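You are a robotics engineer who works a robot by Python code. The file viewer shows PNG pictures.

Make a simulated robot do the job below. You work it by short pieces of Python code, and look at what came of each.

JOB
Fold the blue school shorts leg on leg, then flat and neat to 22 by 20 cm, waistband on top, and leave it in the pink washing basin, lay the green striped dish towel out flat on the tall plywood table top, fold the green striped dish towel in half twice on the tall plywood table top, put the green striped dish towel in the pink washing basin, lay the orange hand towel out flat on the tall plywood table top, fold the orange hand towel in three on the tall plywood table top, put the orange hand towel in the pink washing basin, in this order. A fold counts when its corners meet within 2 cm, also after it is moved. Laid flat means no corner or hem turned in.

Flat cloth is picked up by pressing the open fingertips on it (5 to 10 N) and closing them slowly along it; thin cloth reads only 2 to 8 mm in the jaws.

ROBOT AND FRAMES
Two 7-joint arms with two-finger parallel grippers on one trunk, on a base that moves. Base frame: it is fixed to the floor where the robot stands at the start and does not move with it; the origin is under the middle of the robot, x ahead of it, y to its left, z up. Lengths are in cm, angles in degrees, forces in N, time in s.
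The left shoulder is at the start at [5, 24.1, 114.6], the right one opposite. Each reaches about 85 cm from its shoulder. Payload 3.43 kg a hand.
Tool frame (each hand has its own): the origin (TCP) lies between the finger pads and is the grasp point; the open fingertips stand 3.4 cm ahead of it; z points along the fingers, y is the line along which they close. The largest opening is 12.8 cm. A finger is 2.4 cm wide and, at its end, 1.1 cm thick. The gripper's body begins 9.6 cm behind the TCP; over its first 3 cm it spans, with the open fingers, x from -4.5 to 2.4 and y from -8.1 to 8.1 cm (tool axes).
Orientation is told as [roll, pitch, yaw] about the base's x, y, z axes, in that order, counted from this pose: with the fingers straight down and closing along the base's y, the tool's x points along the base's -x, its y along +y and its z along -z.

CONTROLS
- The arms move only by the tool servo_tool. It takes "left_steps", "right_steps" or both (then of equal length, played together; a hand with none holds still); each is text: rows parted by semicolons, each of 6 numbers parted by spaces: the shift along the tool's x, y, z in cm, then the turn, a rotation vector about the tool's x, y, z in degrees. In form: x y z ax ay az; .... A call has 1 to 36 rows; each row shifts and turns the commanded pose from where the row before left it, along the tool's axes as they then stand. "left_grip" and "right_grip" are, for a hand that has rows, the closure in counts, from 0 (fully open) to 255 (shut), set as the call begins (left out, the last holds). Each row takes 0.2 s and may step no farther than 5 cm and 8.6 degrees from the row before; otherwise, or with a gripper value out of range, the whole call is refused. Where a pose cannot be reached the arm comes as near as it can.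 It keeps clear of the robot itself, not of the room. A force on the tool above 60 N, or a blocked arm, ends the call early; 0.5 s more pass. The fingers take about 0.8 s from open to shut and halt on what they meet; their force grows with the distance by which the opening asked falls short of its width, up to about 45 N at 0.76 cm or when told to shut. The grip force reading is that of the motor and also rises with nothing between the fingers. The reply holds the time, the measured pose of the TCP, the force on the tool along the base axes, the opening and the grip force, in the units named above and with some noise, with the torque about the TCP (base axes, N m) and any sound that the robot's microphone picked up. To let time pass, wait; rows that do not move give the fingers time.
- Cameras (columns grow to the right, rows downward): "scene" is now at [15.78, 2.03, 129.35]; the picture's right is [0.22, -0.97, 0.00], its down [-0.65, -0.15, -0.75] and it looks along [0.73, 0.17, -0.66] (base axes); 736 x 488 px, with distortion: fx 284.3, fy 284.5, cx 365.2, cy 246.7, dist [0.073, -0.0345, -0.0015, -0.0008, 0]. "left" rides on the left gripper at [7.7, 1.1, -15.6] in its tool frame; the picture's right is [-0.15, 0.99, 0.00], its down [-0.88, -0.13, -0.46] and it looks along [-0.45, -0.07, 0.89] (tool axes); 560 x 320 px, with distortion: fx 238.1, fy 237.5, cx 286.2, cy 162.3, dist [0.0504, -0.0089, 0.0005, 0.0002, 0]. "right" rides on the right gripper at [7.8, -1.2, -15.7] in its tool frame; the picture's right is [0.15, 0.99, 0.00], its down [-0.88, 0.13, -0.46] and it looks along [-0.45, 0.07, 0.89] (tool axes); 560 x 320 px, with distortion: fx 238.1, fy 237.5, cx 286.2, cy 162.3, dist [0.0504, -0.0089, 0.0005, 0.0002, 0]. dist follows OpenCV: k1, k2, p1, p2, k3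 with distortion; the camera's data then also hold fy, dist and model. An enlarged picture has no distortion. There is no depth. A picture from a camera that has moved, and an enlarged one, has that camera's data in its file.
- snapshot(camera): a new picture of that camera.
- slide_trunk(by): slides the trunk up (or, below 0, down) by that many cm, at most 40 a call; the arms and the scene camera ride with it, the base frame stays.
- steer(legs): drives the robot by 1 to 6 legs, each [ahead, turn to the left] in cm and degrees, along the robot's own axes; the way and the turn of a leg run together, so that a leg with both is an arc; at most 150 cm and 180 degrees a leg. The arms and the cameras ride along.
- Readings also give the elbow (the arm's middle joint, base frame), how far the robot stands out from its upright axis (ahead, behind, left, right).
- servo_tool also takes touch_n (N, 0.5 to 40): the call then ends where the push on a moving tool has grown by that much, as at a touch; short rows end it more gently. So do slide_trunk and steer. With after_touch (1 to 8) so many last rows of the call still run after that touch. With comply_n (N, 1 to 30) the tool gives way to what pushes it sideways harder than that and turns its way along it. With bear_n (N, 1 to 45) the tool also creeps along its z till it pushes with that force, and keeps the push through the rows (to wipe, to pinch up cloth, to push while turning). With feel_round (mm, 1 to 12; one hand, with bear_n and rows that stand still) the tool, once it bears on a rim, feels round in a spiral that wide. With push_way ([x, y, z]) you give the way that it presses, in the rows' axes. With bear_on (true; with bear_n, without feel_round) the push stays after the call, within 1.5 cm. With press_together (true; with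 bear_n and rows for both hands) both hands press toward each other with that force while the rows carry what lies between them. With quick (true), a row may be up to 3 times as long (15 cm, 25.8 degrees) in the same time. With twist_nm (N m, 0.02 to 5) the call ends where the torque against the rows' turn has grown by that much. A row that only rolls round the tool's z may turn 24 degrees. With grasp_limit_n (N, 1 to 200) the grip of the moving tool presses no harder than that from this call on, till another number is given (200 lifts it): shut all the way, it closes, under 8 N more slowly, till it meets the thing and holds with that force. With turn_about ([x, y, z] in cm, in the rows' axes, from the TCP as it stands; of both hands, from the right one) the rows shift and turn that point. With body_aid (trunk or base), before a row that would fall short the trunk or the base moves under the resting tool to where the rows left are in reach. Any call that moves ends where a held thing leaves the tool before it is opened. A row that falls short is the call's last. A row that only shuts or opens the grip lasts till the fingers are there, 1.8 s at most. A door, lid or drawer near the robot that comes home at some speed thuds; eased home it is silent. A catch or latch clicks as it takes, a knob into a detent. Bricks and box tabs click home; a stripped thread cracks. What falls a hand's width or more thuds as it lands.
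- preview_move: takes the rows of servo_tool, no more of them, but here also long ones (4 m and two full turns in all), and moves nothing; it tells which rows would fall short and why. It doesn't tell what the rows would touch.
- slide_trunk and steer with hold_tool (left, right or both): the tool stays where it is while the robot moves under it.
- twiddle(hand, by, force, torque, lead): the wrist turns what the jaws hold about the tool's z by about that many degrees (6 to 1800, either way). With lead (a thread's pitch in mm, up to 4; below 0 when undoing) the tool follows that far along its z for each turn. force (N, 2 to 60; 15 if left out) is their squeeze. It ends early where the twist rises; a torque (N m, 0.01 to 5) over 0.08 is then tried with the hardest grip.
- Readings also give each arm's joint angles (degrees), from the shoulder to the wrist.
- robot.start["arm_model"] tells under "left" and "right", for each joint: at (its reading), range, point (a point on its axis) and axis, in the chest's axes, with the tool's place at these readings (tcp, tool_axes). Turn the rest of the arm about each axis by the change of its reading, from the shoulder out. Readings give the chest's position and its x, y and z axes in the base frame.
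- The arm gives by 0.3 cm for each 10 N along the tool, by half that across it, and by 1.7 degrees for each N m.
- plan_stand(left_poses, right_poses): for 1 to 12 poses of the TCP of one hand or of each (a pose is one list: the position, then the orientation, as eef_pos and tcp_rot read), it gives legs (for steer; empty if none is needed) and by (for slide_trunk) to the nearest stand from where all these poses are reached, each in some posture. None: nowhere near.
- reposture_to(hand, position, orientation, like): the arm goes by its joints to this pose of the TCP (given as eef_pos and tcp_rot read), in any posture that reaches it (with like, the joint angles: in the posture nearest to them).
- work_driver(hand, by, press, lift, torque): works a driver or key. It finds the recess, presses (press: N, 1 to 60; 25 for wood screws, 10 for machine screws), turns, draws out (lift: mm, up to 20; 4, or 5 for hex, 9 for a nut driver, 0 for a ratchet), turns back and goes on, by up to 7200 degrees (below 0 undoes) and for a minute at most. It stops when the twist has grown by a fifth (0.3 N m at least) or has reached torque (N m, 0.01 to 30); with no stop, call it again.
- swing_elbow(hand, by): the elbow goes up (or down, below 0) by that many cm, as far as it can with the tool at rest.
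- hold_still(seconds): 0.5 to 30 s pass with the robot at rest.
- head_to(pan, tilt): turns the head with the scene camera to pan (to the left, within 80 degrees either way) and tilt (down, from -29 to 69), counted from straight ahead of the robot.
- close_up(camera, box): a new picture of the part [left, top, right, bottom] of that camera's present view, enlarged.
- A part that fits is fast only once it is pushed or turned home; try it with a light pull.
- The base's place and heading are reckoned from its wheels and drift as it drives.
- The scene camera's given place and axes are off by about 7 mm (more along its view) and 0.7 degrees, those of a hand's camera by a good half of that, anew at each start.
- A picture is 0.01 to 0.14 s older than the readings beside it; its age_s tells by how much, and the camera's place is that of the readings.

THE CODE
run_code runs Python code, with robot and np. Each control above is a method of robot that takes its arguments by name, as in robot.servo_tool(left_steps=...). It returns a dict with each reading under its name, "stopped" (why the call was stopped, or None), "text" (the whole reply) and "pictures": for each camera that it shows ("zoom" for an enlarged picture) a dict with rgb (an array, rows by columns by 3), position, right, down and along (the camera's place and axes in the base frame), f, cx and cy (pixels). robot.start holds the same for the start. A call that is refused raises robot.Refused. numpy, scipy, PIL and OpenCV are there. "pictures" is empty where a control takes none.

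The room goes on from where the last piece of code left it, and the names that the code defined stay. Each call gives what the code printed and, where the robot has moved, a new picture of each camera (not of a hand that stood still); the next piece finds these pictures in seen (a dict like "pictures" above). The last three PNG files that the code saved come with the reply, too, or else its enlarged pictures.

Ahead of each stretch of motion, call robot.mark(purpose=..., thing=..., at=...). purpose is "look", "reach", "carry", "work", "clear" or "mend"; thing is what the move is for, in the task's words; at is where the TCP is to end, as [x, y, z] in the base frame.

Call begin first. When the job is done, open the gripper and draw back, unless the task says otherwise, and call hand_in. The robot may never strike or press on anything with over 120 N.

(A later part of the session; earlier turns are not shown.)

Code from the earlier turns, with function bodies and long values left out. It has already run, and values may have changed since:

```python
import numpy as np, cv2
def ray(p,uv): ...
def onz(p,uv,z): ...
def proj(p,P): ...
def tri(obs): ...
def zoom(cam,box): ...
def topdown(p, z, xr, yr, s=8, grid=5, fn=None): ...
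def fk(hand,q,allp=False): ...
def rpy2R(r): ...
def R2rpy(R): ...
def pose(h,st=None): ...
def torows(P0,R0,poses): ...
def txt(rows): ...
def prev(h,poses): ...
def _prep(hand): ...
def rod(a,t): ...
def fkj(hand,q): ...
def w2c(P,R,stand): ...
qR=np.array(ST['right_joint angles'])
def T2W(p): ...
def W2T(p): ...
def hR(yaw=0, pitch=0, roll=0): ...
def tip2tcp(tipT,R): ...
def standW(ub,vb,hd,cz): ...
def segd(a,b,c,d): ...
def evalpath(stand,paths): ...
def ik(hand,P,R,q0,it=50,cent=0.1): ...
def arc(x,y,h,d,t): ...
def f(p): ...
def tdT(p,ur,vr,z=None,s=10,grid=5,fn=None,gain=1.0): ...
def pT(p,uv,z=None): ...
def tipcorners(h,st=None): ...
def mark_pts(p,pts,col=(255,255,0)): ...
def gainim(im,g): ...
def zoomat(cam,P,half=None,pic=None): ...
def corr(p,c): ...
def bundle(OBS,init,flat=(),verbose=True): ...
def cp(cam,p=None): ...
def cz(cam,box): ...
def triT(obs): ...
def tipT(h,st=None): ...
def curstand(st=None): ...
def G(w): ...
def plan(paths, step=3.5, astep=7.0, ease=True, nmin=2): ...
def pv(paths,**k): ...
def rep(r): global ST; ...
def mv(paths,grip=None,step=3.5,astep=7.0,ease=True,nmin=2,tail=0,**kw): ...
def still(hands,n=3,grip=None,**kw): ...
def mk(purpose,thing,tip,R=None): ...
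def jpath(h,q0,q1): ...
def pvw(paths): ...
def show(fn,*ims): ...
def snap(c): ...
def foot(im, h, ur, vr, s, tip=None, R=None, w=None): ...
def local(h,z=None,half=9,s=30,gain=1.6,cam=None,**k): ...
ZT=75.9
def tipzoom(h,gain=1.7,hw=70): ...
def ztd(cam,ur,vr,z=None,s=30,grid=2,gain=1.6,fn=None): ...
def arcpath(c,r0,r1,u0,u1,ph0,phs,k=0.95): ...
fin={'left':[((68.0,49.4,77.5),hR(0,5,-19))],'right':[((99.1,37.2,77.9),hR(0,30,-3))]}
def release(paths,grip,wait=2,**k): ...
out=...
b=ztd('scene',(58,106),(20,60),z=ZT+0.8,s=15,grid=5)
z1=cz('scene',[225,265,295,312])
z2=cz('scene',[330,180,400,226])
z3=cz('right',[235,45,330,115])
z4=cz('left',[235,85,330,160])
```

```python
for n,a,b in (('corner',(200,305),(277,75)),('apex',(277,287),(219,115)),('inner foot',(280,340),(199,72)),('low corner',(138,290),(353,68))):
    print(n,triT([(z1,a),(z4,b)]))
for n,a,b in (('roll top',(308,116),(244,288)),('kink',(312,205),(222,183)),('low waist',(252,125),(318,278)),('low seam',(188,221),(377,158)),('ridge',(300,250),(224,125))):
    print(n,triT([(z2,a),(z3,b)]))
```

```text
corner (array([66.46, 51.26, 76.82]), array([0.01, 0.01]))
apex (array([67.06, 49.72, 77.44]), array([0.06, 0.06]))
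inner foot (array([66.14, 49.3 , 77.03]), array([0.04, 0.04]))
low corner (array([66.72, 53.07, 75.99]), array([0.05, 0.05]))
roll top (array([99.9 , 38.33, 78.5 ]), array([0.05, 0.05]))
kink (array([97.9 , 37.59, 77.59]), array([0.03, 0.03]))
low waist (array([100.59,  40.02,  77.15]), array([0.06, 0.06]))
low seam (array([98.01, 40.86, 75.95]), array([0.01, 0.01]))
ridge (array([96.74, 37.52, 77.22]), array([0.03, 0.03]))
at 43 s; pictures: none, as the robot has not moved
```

```python
R0_=hR(-7,0,-3)
mk('work','blue school shorts',(66.8,54.5,76.7),R0_)
mv({'left':[((67.9,47,80),R0_),((67.9,46.2,77.15),R0_)]},grip={'left':0.3},step=2.2)
mv({'left':[((67.6,49,76.95),R0_),((67.6,51.5,76.8),R0_),((67.9,54.3,76.7),R0_),((67.9,55,80),R0_)]},step=1.0)
z1=cz('scene',[225,265,295,312]);z4=cz('left',[200,70,330,160])
show('a.png',gainim(z1['rgb'],1.8),gainim(z4['rgb'],1.8))
```

```text
t=44.5 stop=None
  L tip [67.91 46.13 77.09] w=0.30 gf=0.0 F=[-0.4  0.1 -0.3] q=[  79   41  -95  105  -99   79 -144]
  R tip [98.57 39.51 83.49] w=4.20 gf=0.1 F=[-1.6 -1.   0.9] q=[  85   -6  -99   45 -118   74  -99]
  * left joints allow a turn about the tool's z of: [20.0, -320.0]
t=47.5 stop=None
  L tip [67.86 55.02 80.1 ] w=0.30 gf=0.1 F=[-1.4 -0.4  1. ] q=[  81   50  -92  100  -94   81 -159]
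  R tip [98.56 39.51 83.49] w=4.20 gf=0.0 F=[-1.6 -1.   0.7] q=[  85   -6  -99   45 -118   74  -99]
  * left joints allow a turn about the tool's z of: [10.0, -330.0]
at 48 s; pictures: scene, left, a.png
```

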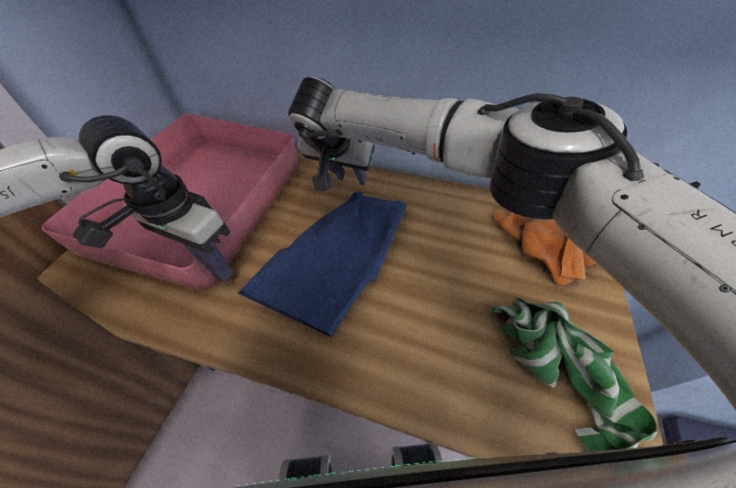

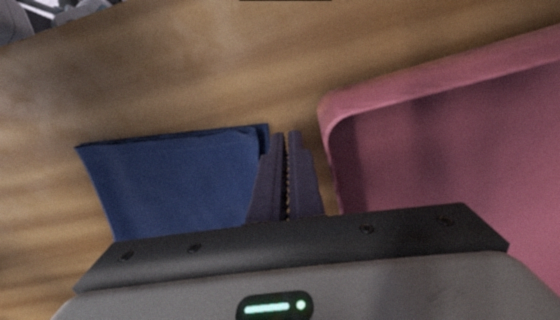

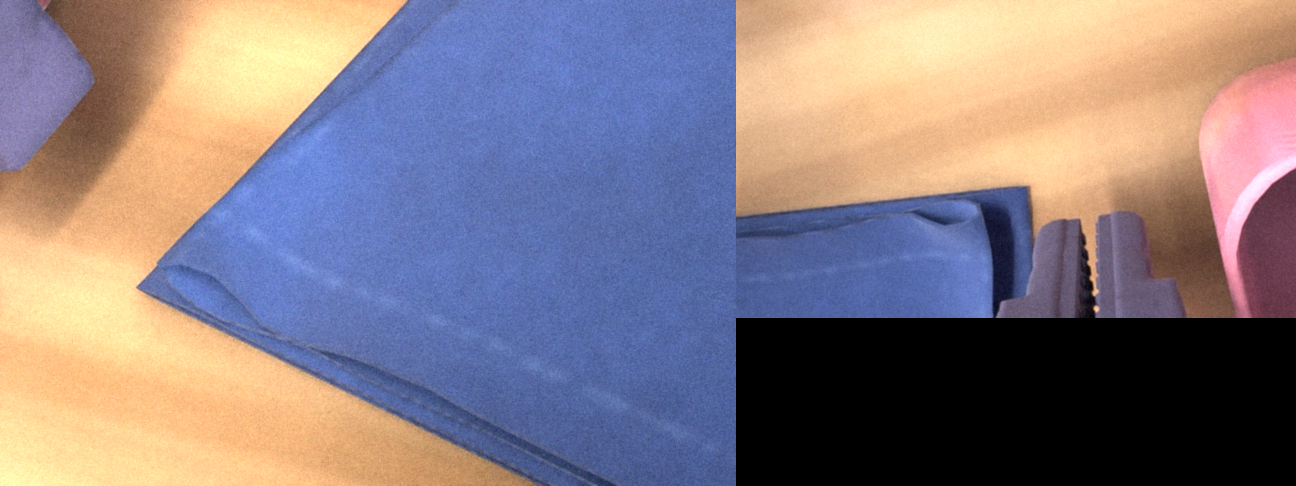

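```python
print('corner',triT([(z1,(157,265)),(z4,(245,205))]),'low',triT([(z1,(137,288)),(z4,(293,186))]))
S=snap('scene')
print('rim',[pT(S,p,83.7)[0] for p in ((43,229),(192,269),(293,136),(186,114))])
print('bottom',[pT(S,p,76.2)[0] for p in ((100,235),(197,135),(280,153))])
def chk(st,h,ps,q0=None):
    q=qR.copy() if q0 is None else q0;o=[]
    for tip,R_ in ps:
        q,e,a,el=ik(h,*w2c(tip2tcp(tip,R_),R_,st),q);o.append(np.r_[q,e,a])
    return np.round(o).astype(int)
for vb,hd in ((15.6,50),(28,25),(32,25),(30,35)):
    st=standW(34.5,vb,hd,112)
    print(vb,hd);print(chk(st,'right',[((99,35,77),hR(0,8)),((99,43,77),hR(0,18)),((99.5,33,77),hR(-92)),((84,36,92),hR(-92)),((68,40,78),hR(-97,0,-20))]))
```

```text
corner (array([66.56, 51.96, 77.67]), array([0.08, 0.08])) low (array([66.72, 53.08, 76.03]), array([0.03, 0.03]))
rim [array([65.12, 90.77, 83.7 ]), array([65.85, 58.48, 83.7 ]), array([108.96,  59.68,  83.7 ]), array([108.68,  91.84,  83.7 ])]
bottom [array([70.42, 89.28, 76.2 ]), array([110.07,  93.46,  76.2 ]), array([110.25,  66.09,  76.2 ])]
15.6 50
[[  84   48  -95   76 -100   78 -101    0    0]
 [  84   34  -98   68 -108   76  -92    0    0]
 [  81   49  -90   68  -93   81  -19    0    0]
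 [ 104   49  -96   98  -80   93   11    0    0]
 [  82   41  -96  102  -80   72   24    0    0]]
28 25
[[  84   26  -96   64  -98   77 -115    0    0]
 [  85   14  -99   60 -107   73 -105    0    0]
 [  82   24  -91   52  -93   82  -35    0    0]
 [ 104   32  -97   93  -78   90   -3    0    0]
 [  84   26  -98  100  -77   75   12    0    0]]
32 25
[[  84   33  -96   71  -99   76 -116    0    0]
 [  85   22  -99   69 -109   73 -103    0    0]
 [  82   32  -91   59  -93   82  -35    0    0]
 [ 105   39  -97   99  -78   91   -4    0    0]
 [  84   34  -99  107  -79   75   12    0    0]]
30 35
[[  84   48  -95   82 -100   77 -109    0    0]
 [  85   36  -99   80 -111   75  -96    0    0]
 [  81   47  -90   72  -94   82  -28    0    0]
 [ 105   51  -96  107  -80   93    2    0    0]
 [  83   44  -98  114  -81   74   18    0    0]]
at 48 s; pictures: none, as the robot has not moved
```

```python
st=standW(34.4,15.6,-15,114.6)
print(chk(st,'left',[((99,35,77),hR(85,0)),((99,43,77),hR(85,0)),((99.5,33,77),hR(88,0,7)),((84,36,92),hR(88)),((68,40,78),hR(83,0,-20)),((65,42,78),hR(83,0,7)),((70,75,100),hR(90,0,0)),((68,75,78),hR(90,0,-15)),((88,75,78),hR(90,0,-15))]))
p={'left':[((68,54.5,84),hR(10,0,0)),((72,55,88),hR(60,0,0))],'right':[((95,33,89),hR(5,25)),((83.6,1.2,93),hR(22,0))]}
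print(pv(p))
mk('clear','blue school shorts',*p['right'][-1])
mv(p,step=4.5,astep=8)
mk('reach','blue school shorts',(88,24,88))
rep(robot.steer(legs=[[0,-37.4]]));rep(robot.head_to(pan=35,tilt=54));print(curstand(),W2T([*curstand()[:2],0]))
```

```text
[[  81   42  -94   61  -91   78  -61    0    0]
 [  79   50  -92   60  -91   77  -70    0    0]
 [  80   30  -93   41  -87   85  -66    0    0]
 [ 101   66  -95  109  -84   93  -34    0    0]
 [  77   97 -113  144 -131   59  -25    3    7]
 [  72   90  -97  139 -103   77  -32    0    0]
 [  56  122  -55   89  -73   95 -102    0    0]
 [  67  126 -104  101  -76   42 -108    0    0]
 [  65   93  -88   69  -76   54 -103    0    0]]
14 rows: every row is in reach
t=50.2 stop=None
  L tip [72.04 54.97 87.97] w=0.30 gf=0.0 F=[-2.3  0.8  0.1] q=[ 89  43 -88  93 -90  91 -92]
  R tip [83.4   1.25 92.97] w=4.20 gf=0.0 F=[ 0.6 -1.1  0. ] q=[  94   69  -84  115  -85   97 -133]
  * left joints allow a turn about the tool's z of: [80.0, -260.0]
  * right joints allow a turn about the tool's z of: [300.0, -40.0]
t=52.6 stop=None
  L tip [88.32 23.5  87.95] w=0.30 gf=0.0 F=[0.1 1.7 0.3] q=[ 89  43 -88  93 -90  91 -93]
  R tip [ 64.24 -25.93  92.95] w=4.20 gf=0.1 F=[-1.7 -2.4  0.8] q=[  94   69  -84  115  -85   98 -133]
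t=54.0 stop=None
  L tip [88.32 23.48 87.94] w=0.30 gf=0.1 F=[-0.   1.8  0.3] q=[ 89  43 -88  93 -90  91 -93]
  R tip [ 64.22 -25.93  92.96] w=4.20 gf=0.0 F=[-1.6 -2.4  0.9] q=[  94   69  -84  115  -85   98 -133]
(31.68, 20.6, np.float64(-6.926739716320767), 114.6) [34.43145923 15.57103128  0.        ]
at 54 s; pictures: scene, right, left
```

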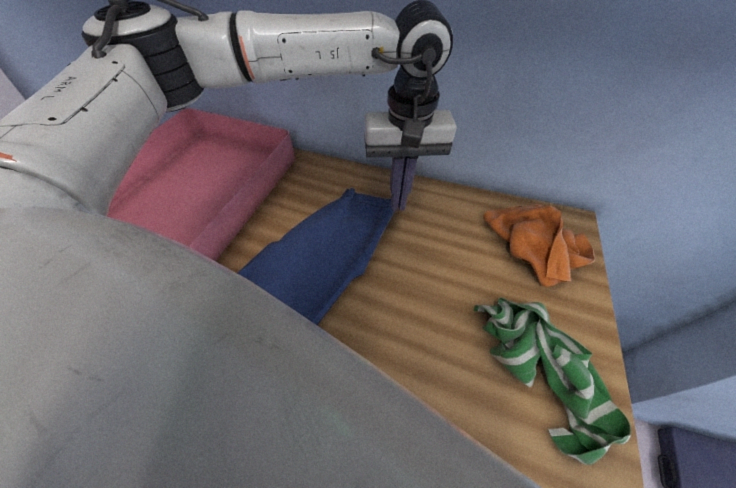

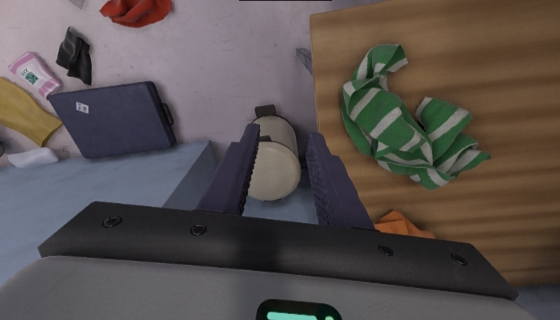

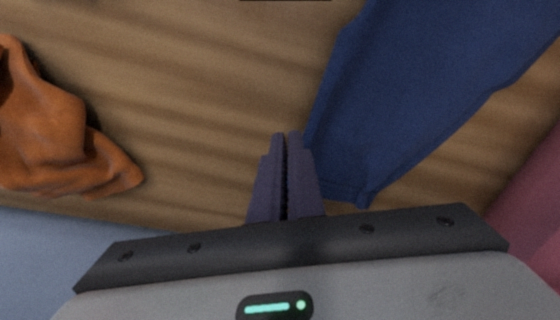

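```python
a=ztd('scene',(84,108),(20,48),z=ZT+1.1,s=22)
b=ztd('left',(84,108),(20,48),z=ZT+1.1,s=22)
show('a.png',a,b)
z2=cz('scene',[320,175,400,228]);z3=cz('left',[310,160,410,220])
show('b.png',gainim(z2['rgb'],1.8),gainim(z3['rgb'],2.0))
```

```text
at 54 s; pictures: a.png, b.png
```

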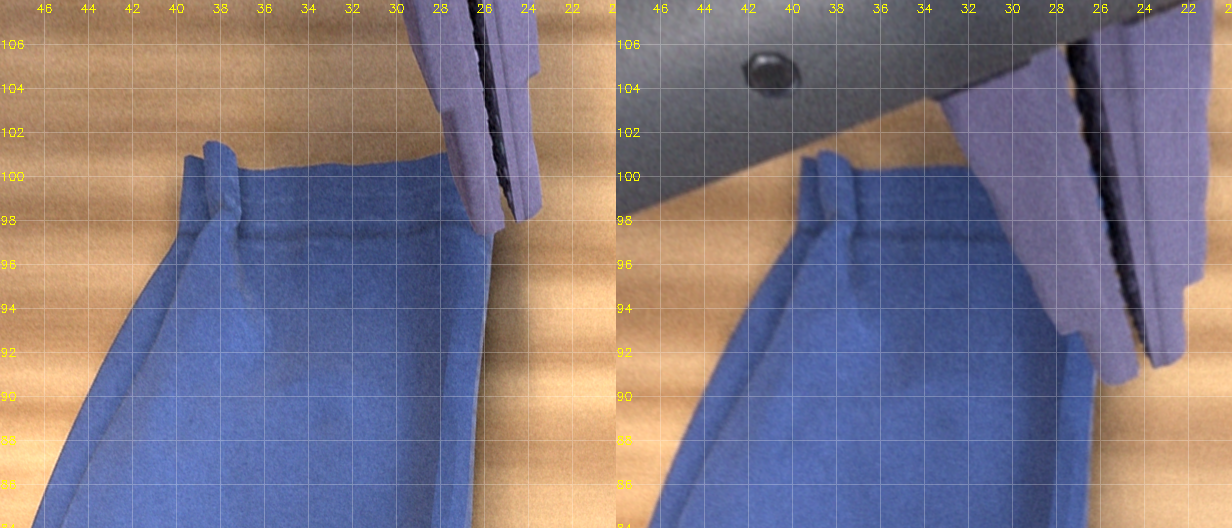

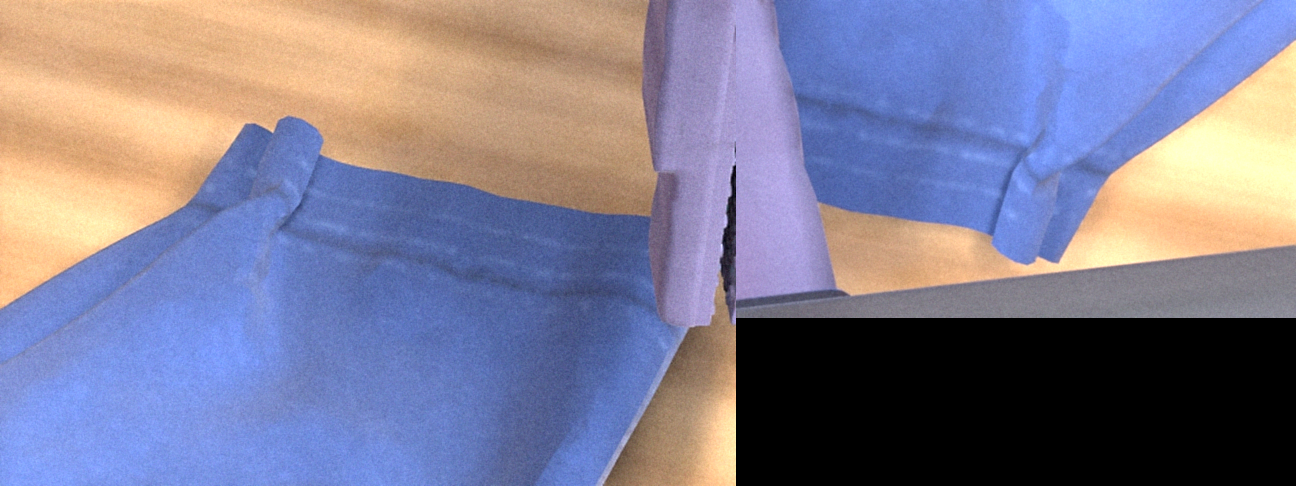

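```python
R1_=hR(85,-4,0)
p1={'left':[((98,31.5,81),R1_),((98.7,33,77.5),R1_)]}
p2={'left':[((98.7,36,77.3),R1_),((98.7,39,77.1),R1_),((98.7,41.8,77.0),R1_),((98.7,42,81.5),R1_)]}
print(pv({'left':p1['left']+p2['left']}))
mk('work','blue school shorts',*p2['left'][-2])
mv(p1,step=3,astep=8);mv(p2,step=1.1)
a=ztd('scene',(84,108),(20,48),z=ZT+1.1,s=22)
b=ztd('left',(84,108),(20,48),z=ZT+1.1,s=22)
show('a.png',a,b)
z2=cz('scene',[320,175,400,228]);show('b.png',gainim(z2['rgb'],1.8))
```

```text
15 rows: every row is in reach
t=56.7 stop=None
  L tip [98.69 33.06 77.54] w=0.30 gf=0.1 F=[-0.4  0.9 -1. ] q=[ 78  44 -88  63 -92  78 -60]
  R tip [ 64.21 -25.93  92.97] w=4.20 gf=0.0 F=[-2.9 -2.3  0.2] q=[  94   69  -84  115  -85   98 -133]
  * left joints allow a turn about the tool's z of: [110.0, -230.0]
t=59.9 stop=None
  L tip [98.66 41.99 81.5 ] w=0.30 gf=0.0 F=[0.7 0.4 0. ] q=[ 80  54 -86  64 -90  83 -69]
  R tip [ 64.22 -25.93  92.96] w=4.20 gf=0.0 F=[-2.9 -2.3  0.2] q=[  94   69  -84  115  -85   98 -133]
  * left joints allow a turn about the tool's z of: [100.0, -240.0]
at 60 s; pictures: scene, left, a.png, b.png
```

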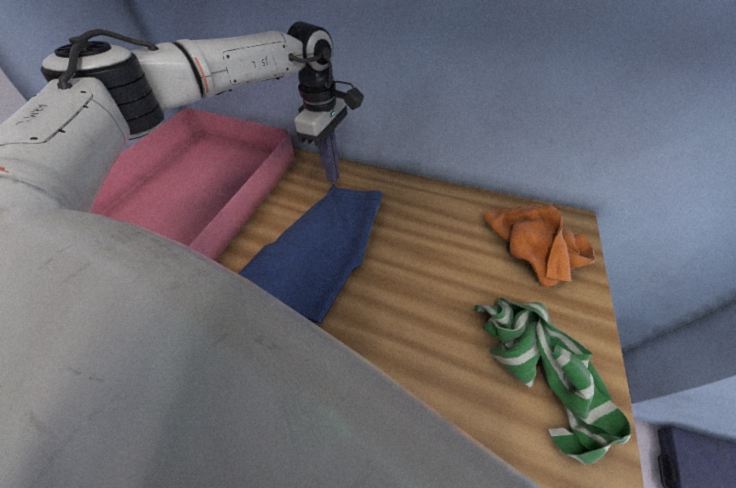

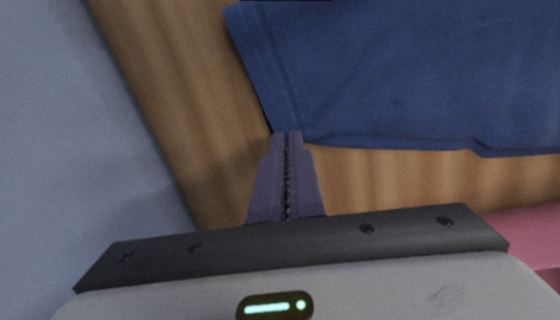

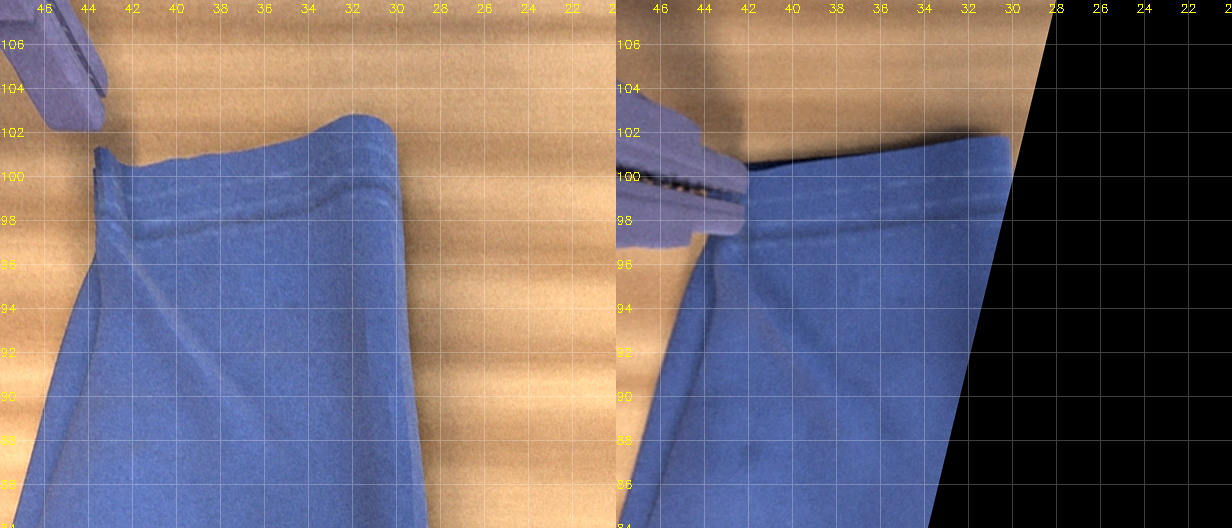

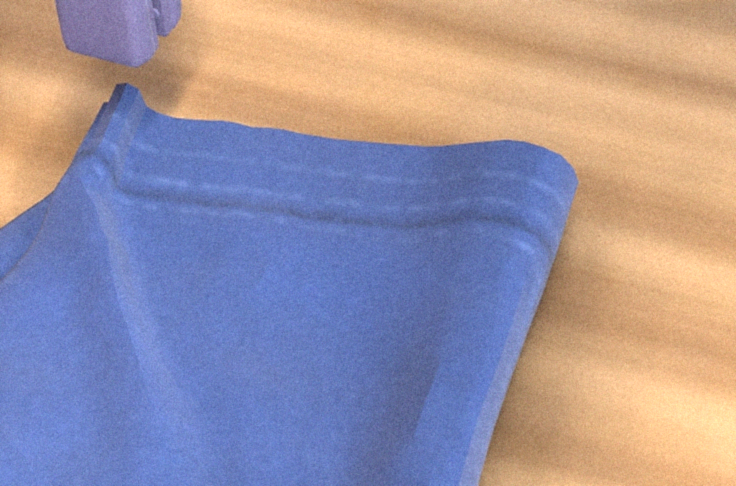

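```python
mk('look','blue school shorts',tipT('left'),pose('left')[1])
rep(robot.head_to(pan=10,tilt=41))
a=ztd('scene',(58,106),(20,62),z=ZT+0.9,s=16,grid=2)
show('a.png',a)
```

```text
t=61.2 stop=None
  L tip [98.68 41.97 81.47] w=0.30 gf=0.1 F=[0.7 0.4 0. ] q=[ 80  54 -86  64 -90  83 -70]
  R tip [ 64.22 -25.93  92.96] w=4.20 gf=0.1 F=[-2.8 -2.2  0.2] q=[  94   69  -84  115  -85   98 -133]
at 61 s; pictures: scene, a.png
```

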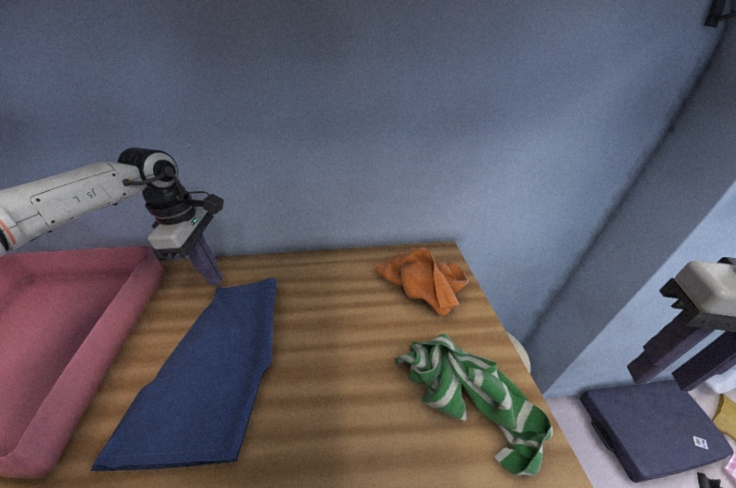

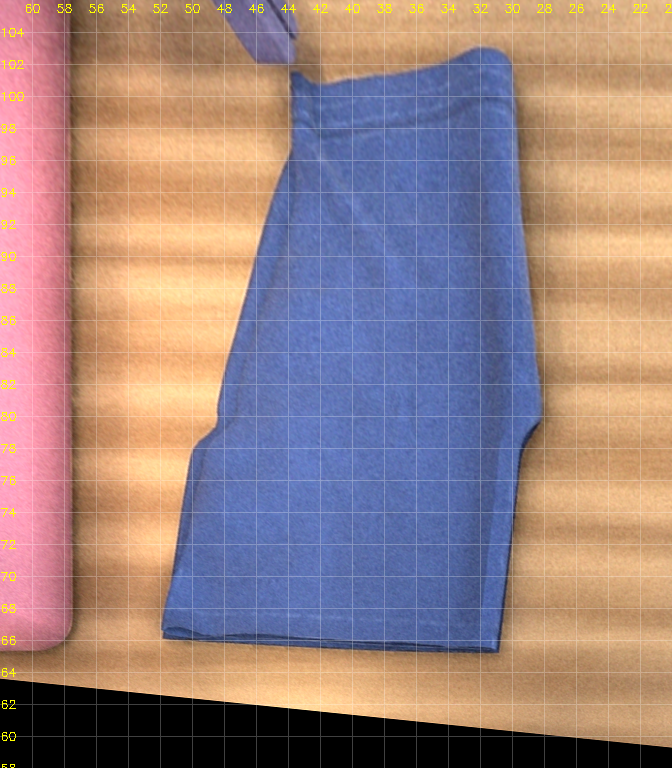

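```python
Rg=hR(96,0,6);tg_=(99.4,36.6,ZT+4.5)
mk('reach','blue school shorts',(99.4,36.6,76.7),Rg)
mv({'left':[(tg_,Rg)]},grip={'left':4.8},step=2.5)
fold=[((99.4,36.6,76.7),Rg),((95,36.8,83),hR(93,0,0)),((87,37.2,89),hR(89,0,-5)),((79,37.6,84.5),hR(84,0,-10)),((72,38,78.5),hR(81,0,-15))]
print(pv({'left':fold},step=2.5))
show('a.png',local('left',z=ZT+1.1),local('left',z=ZT+1.1,cam='scene'))
```

```text
t=62.4 stop=None
  L tip [99.36 36.63 80.44] w=4.83 gf=0.1 F=[-0.8  2.6  1.5] q=[ 81  40 -87  50 -90  88 -58]
  R tip [ 64.22 -25.93  92.97] w=4.20 gf=0.1 F=[-2.2 -2.2  0.2] q=[  94   69  -84  115  -85   98 -132]
  * left joints allow a turn about the tool's z of: [110.0, -230.0]
17 rows: left hand would fall short: row 17 (row 17: joint 4 at its end (1 is at the shoulder); short by 1.4 cm and 1.0 degrees; the last pose is in reach with the trunk moved by 5.0 cm; with body_aid the robot looks for a place from which the rows are in reach)
at 62 s; pictures: scene, left, a.png
```

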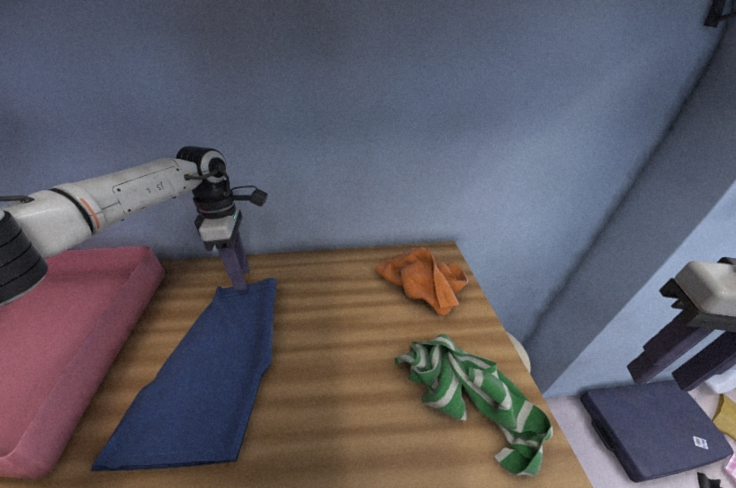

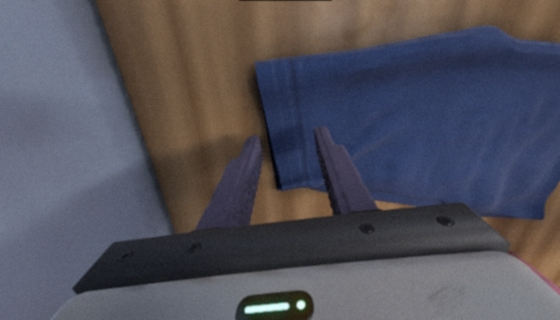

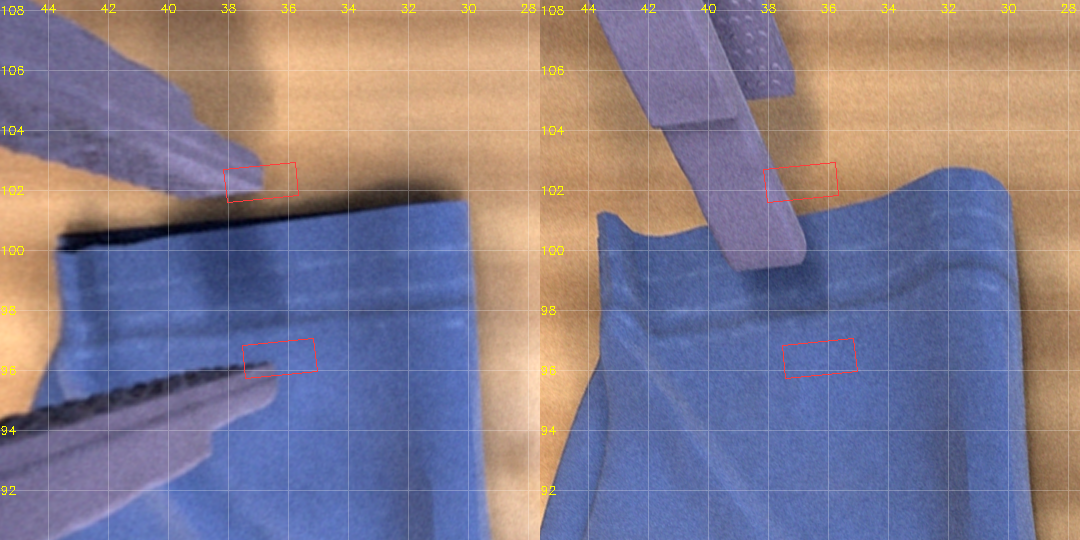

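```python
mv({'left':[((99.45,36.7,77.3),Rg)]},step=1.2,touch_n=6)
mk('work','blue school shorts',(99.45,36.7,76.6),Rg)
still(['left'],n=4,bear_n=8)
still(['left'],n=6,grip={'left':0},bear_n=8,grasp_limit_n=7.5)
show('a.png',tipzoom('left',hw=90),gainim(zoom('scene',[200,255,300,321])['rgb'],1.8))
```

```text
t=64.1 stop=None
  L tip [99.54 36.67 77.22] w=4.83 gf=0.0 F=[ 1.2  2.5 -0.1] q=[ 78  38 -87  47 -90  85 -60]
  R tip [ 64.22 -25.93  92.96] w=4.20 gf=0.0 F=[-2.2 -2.3  0.2] q=[  94   69  -84  115  -85   98 -133]
  * left joints allow a turn about the tool's z of: [110.0, -230.0]
t=65.2 stop=None
  L tip [99.39 36.64 76.37] w=4.80 gf=0.0 F=[-0.1  1.7  6.3] q=[ 77  38 -87  47 -91  84 -60]
  R tip [ 64.18 -25.95  92.98] w=4.20 gf=0.0 F=[-1.7 -2.6  0.2] q=[  94   69  -84  115  -85   98 -133]
  * left joints allow a turn about the tool's z of: [110.0, -230.0]
t=69.1 stop=None
  L tip [99.31 36.58 76.41] w=1.73 gf=5.0 F=[-2.1  1.4  8.9] q=[ 77  38 -87  47 -91  84 -60]
  R tip [ 64.15 -25.96  92.98] w=4.20 gf=0.0 F=[-1.3 -2.2 -0.4] q=[  94   69  -84  115  -85   98 -133]
  * left joints allow a turn about the tool's z of: [110.0, -230.0]
at 69 s; pictures: scene, left, a.png
```

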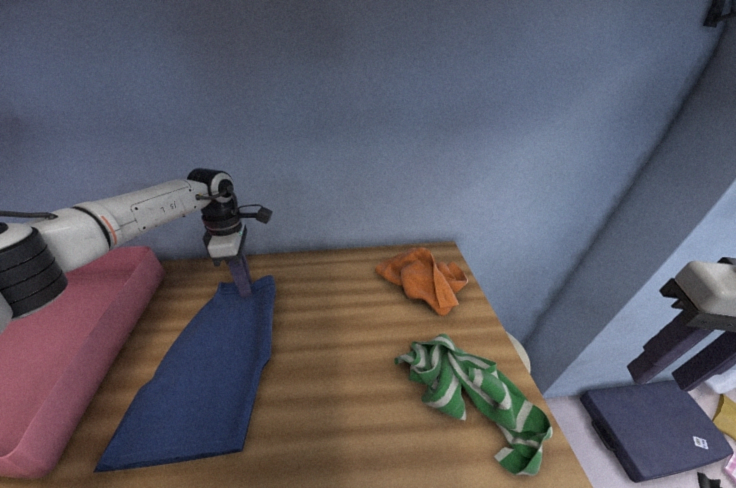

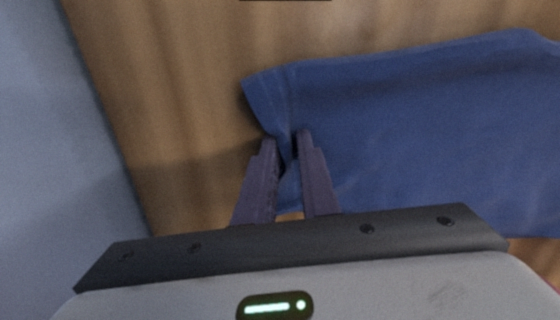

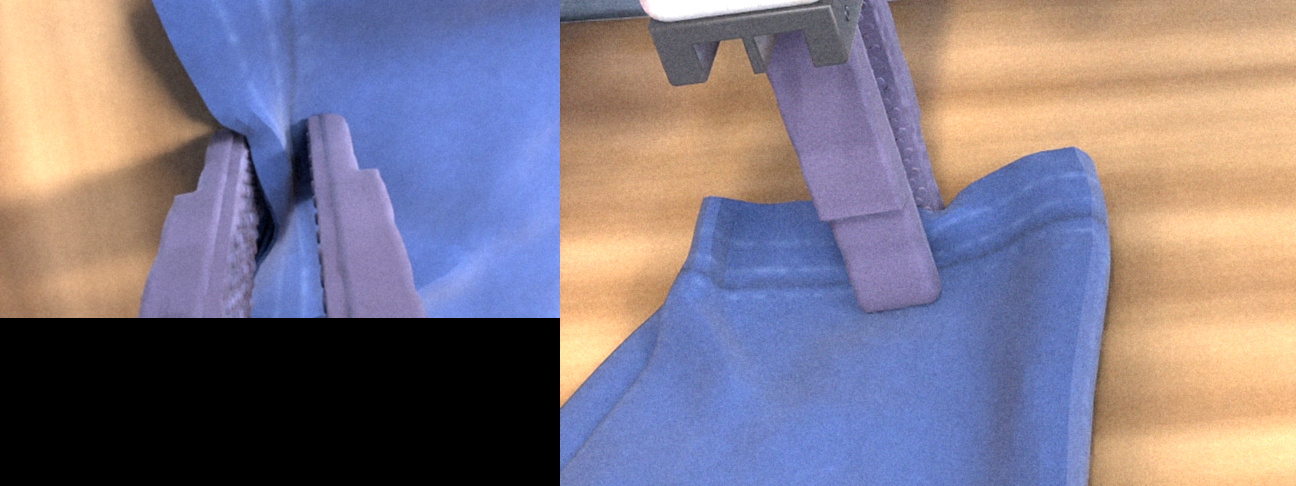

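```python
still(['left'],n=3,grip={'left':0},grasp_limit_n=20)
mk('work','blue school shorts',(95.5,36.8,82.5),hR(93,0,2))
mv({'left':[((95.5,36.8,82.5),hR(93,0,2))]},step=1.8)
show('a.png',tipzoom('left',hw=110),gainim(zoom('scene',[190,245,310,325])['rgb'],1.8))
show('b.png',ztd('scene',(58,106),(20,62),z=ZT+0.9,s=16,grid=2))
```

```text
t=70.2 stop=None
  L tip [99.47 36.55 76.59] w=0.97 gf=17.3 F=[-0.3  1.6  9.2] q=[ 77  38 -87  46 -91  84 -60]
  R tip [ 64.16 -25.97  92.97] w=4.20 gf=0.0 F=[-1.3 -2.1 -0.4] q=[  94   69  -84  115  -85   98 -133]
  * left joints allow a turn about the tool's z of: [110.0, -230.0]
t=71.6 stop=None
  L tip [95.43 36.95 81.97] w=0.75 gf=24.1 F=[-0.3  0.5 -0.6] q=[ 81  51 -86  74 -93  87 -49]
  R tip [ 64.22 -25.92  92.98] w=4.20 gf=0.0 F=[-1.6 -1.   0.4] q=[  94   69  -84  115  -84   98 -133]
  * left joints allow a turn about the tool's z of: [120.0, -220.0]
at 72 s; pictures: scene, left, a.png, b.png
```

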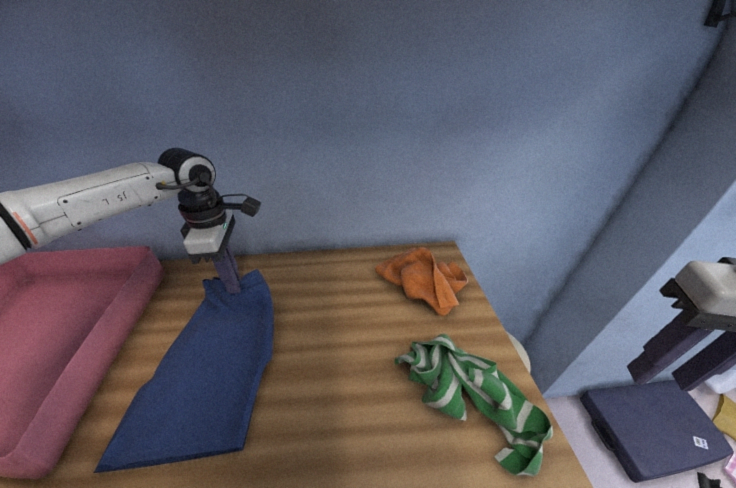

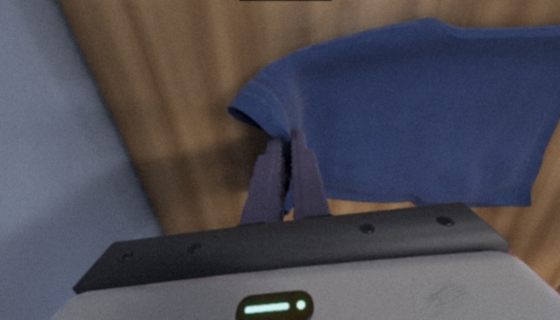

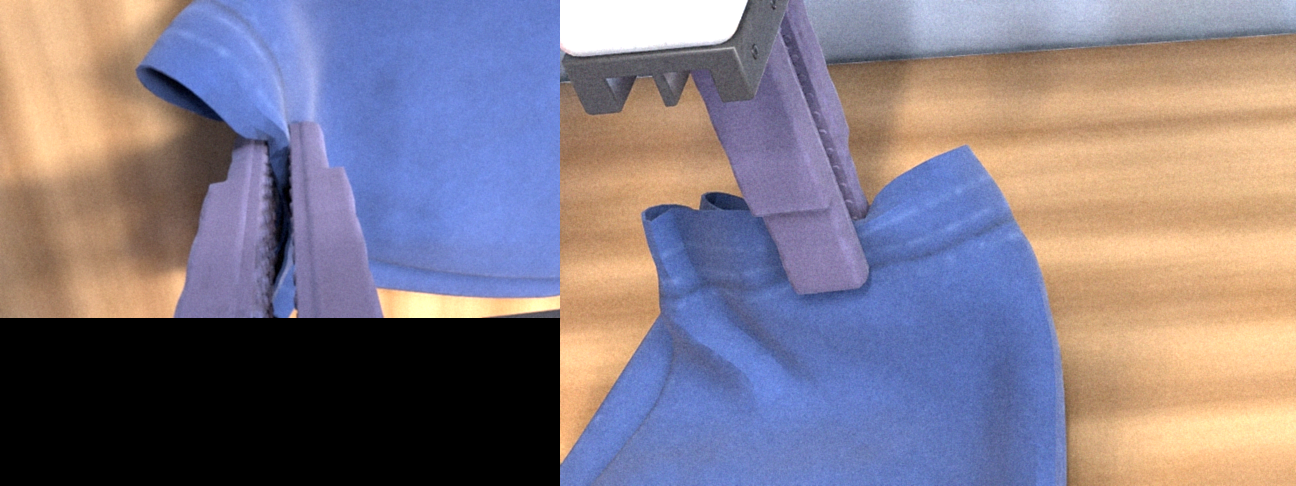

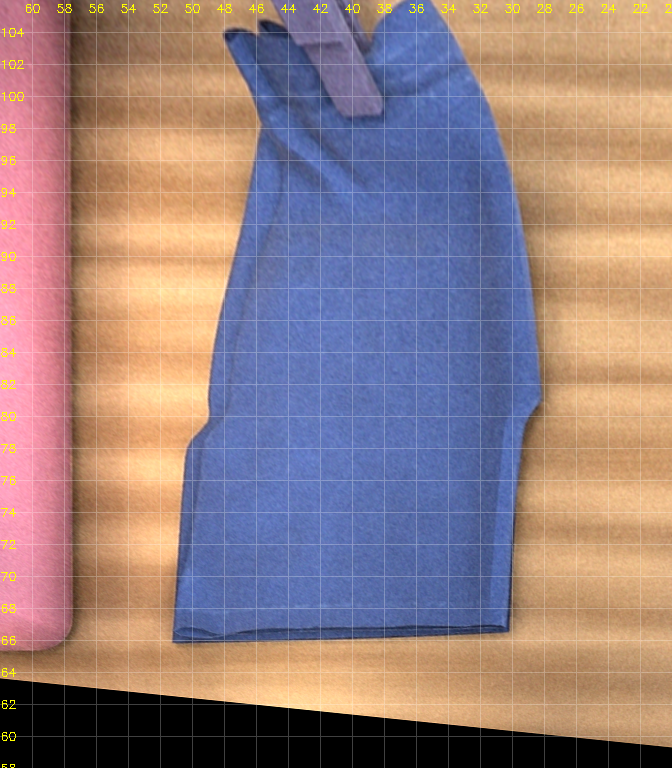

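```python
fold=[((90.5,37,86.8),hR(91,0,-2)),((84.5,37.1,88.3),hR(89,0,-5)),((79,37.2,85.3),hR(87,0,-8)),((74,37.3,81),hR(86,0,-10))]
print(pv({'left':fold+[((71.5,37.3,78.5),hR(85,0,-10))]},step=2.5))
mk('work','blue school shorts',*fold[-1])
mv({'left':fold},step=2.2)
show('a.png',tipzoom('left',hw=130))
show('b.png',ztd('scene',(58,96),(20,62),z=ZT+0.9,s=16,grid=2),ztd('left',(58,96),(20,62),z=ZT+0.9,s=16,grid=2))
```

```text
13 rows: every row is in reach
t=74.7 stop=None
  L tip [73.94 37.22 80.87] w=0.75 gf=24.1 F=[ 0.  -0.6  0.6] q=[  72   83  -90  140 -114   78  -18]
  R tip [ 64.22 -25.93  92.96] w=4.20 gf=0.2 F=[-2.2 -0.9  1.1] q=[  94   69  -84  115  -85   98 -133]
  * left joints allow a turn about the tool's z of: [150.0, -190.0]
at 75 s; pictures: scene, left, a.png, b.png
```

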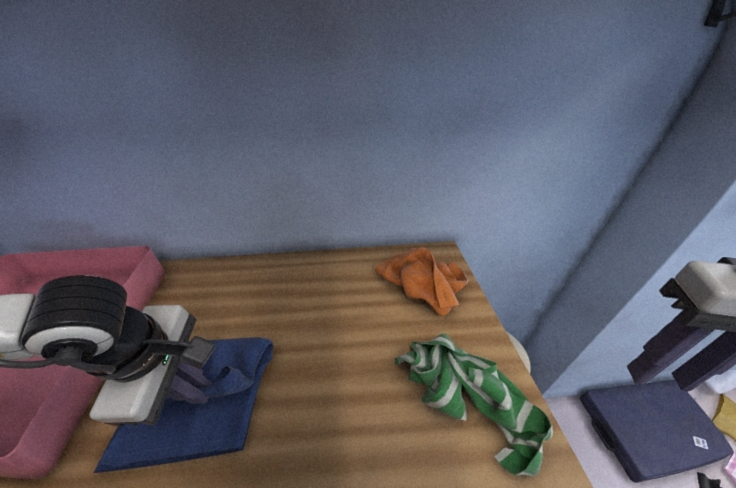

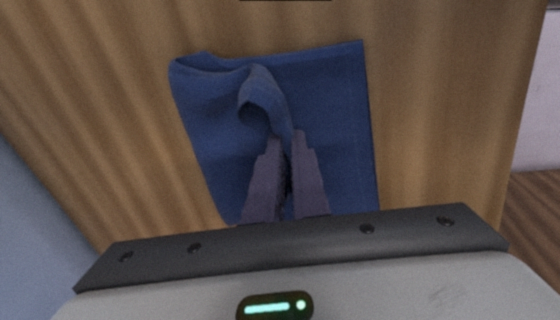

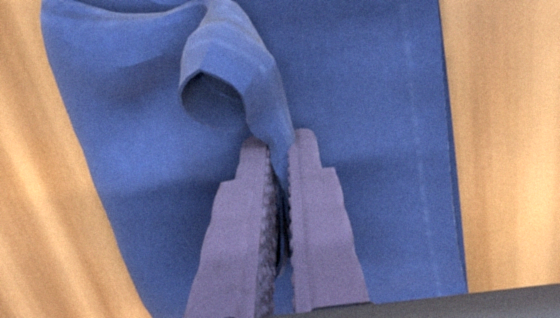

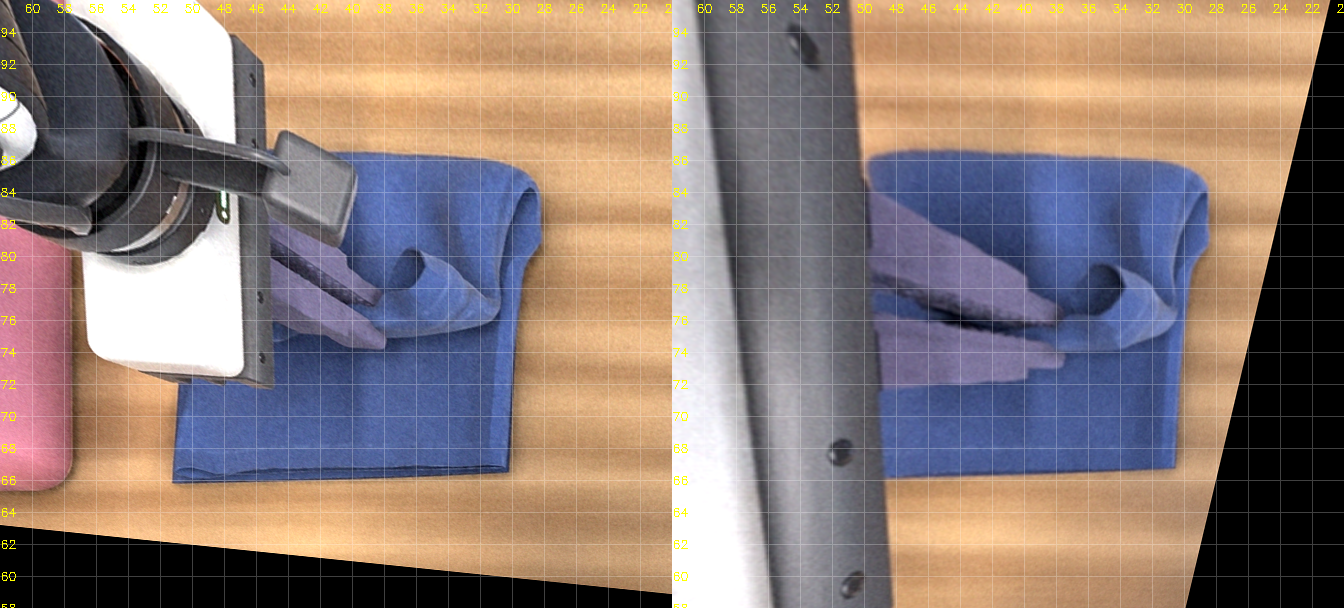

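```python
dn=[((72,37.3,78.8),hR(86,0,-10))]
sw=[((69.5,37.3,78.9),hR(86,0,-2)),((66.5,37.3,78.8),hR(86,0,4)),((63.8,37.3,78.7),hR(86,0,8)),((63.5,37.3,84),hR(86,0,10))]
print(pv({'left':dn+sw},step=1.5))
mk('work','blue school shorts',*dn[-1])
mv({'left':dn},step=1.5)
still(['left'],n=3,grip={'left':4.0},grasp_limit_n=200)
show('a.png',tipzoom('left',hw=130),gainim(zoom('scene',[130,330,290,436])['rgb'],1.8))
```

```text
12 rows: every row is in reach
t=76.0 stop=None
  L tip [72.03 37.3  78.79] w=0.75 gf=24.6 F=[0.4 0.9 0.3] q=[  68   84  -92  142 -121   75  -15]
  R tip [ 64.22 -25.93  92.96] w=4.20 gf=0.0 F=[-2.2 -0.9  1.2] q=[  94   69  -84  115  -85   98 -133]
  * left joints allow a turn about the tool's z of: [150.0, -180.0]
t=77.2 stop=None
  L tip [72.01 37.3  78.78] w=4.05 gf=0.0 F=[-0.1  0.7  0.2] q=[  68   84  -92  142 -121   75  -15]
  R tip [ 64.22 -25.93  92.96] w=4.20 gf=0.0 F=[-2.3 -1.   1.2] q=[  94   69  -84  115  -85   98 -133]
  * left joints allow a turn about the tool's z of: [150.0, -180.0]
at 78 s; pictures: scene, left, a.png
```

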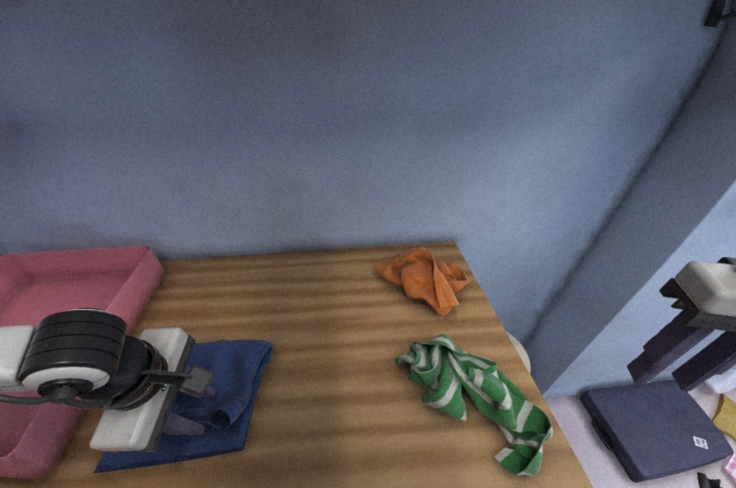

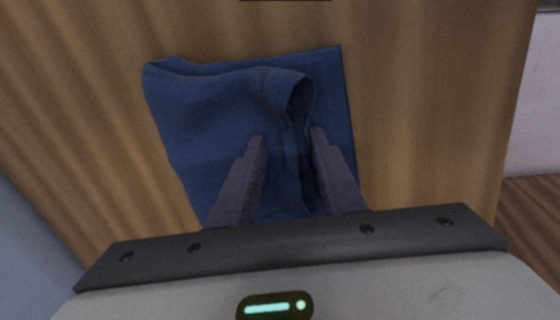

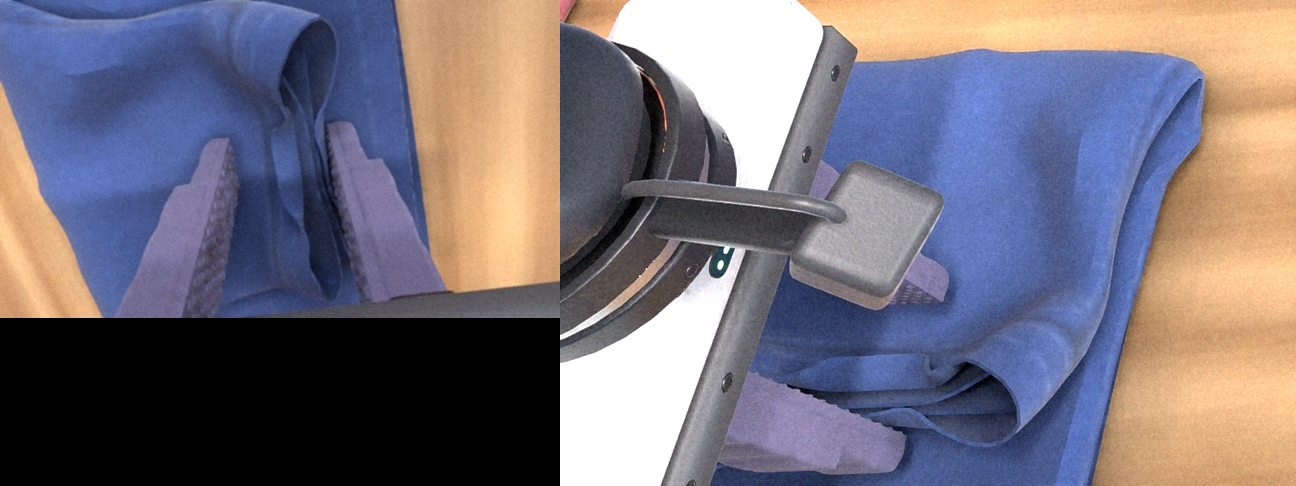

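```python
mk('work','blue school shorts',*sw[-2])
mv({'left':sw},step=1.3)
show('b.png',ztd('scene',(58,96),(20,62),z=ZT+1.5,s=16,grid=2),ztd('left',(58,96),(20,62),z=ZT+1.5,s=16,grid=2))
show('a.png',gainim(zoom('left',[100,50,300,210])['rgb'],1.8),gainim(zoom('scene',[130,330,300,470])['rgb'],1.8))
```

```text
t=80.4 stop=None
  L tip [63.5  37.44 83.99] w=4.05 gf=0.0 F=[-0.3  1.5 -0.1] q=[ 74  84 -84 144 -90  88 -19]
  R tip [ 64.23 -25.94  92.96] w=4.20 gf=0.0 F=[-2.2 -1.   1.2] q=[  94   69  -84  115  -85   98 -133]
  * left joints allow a turn about the tool's z of: [150.0, -190.0]
at 80 s; pictures: scene, left, b.png, a.png
```

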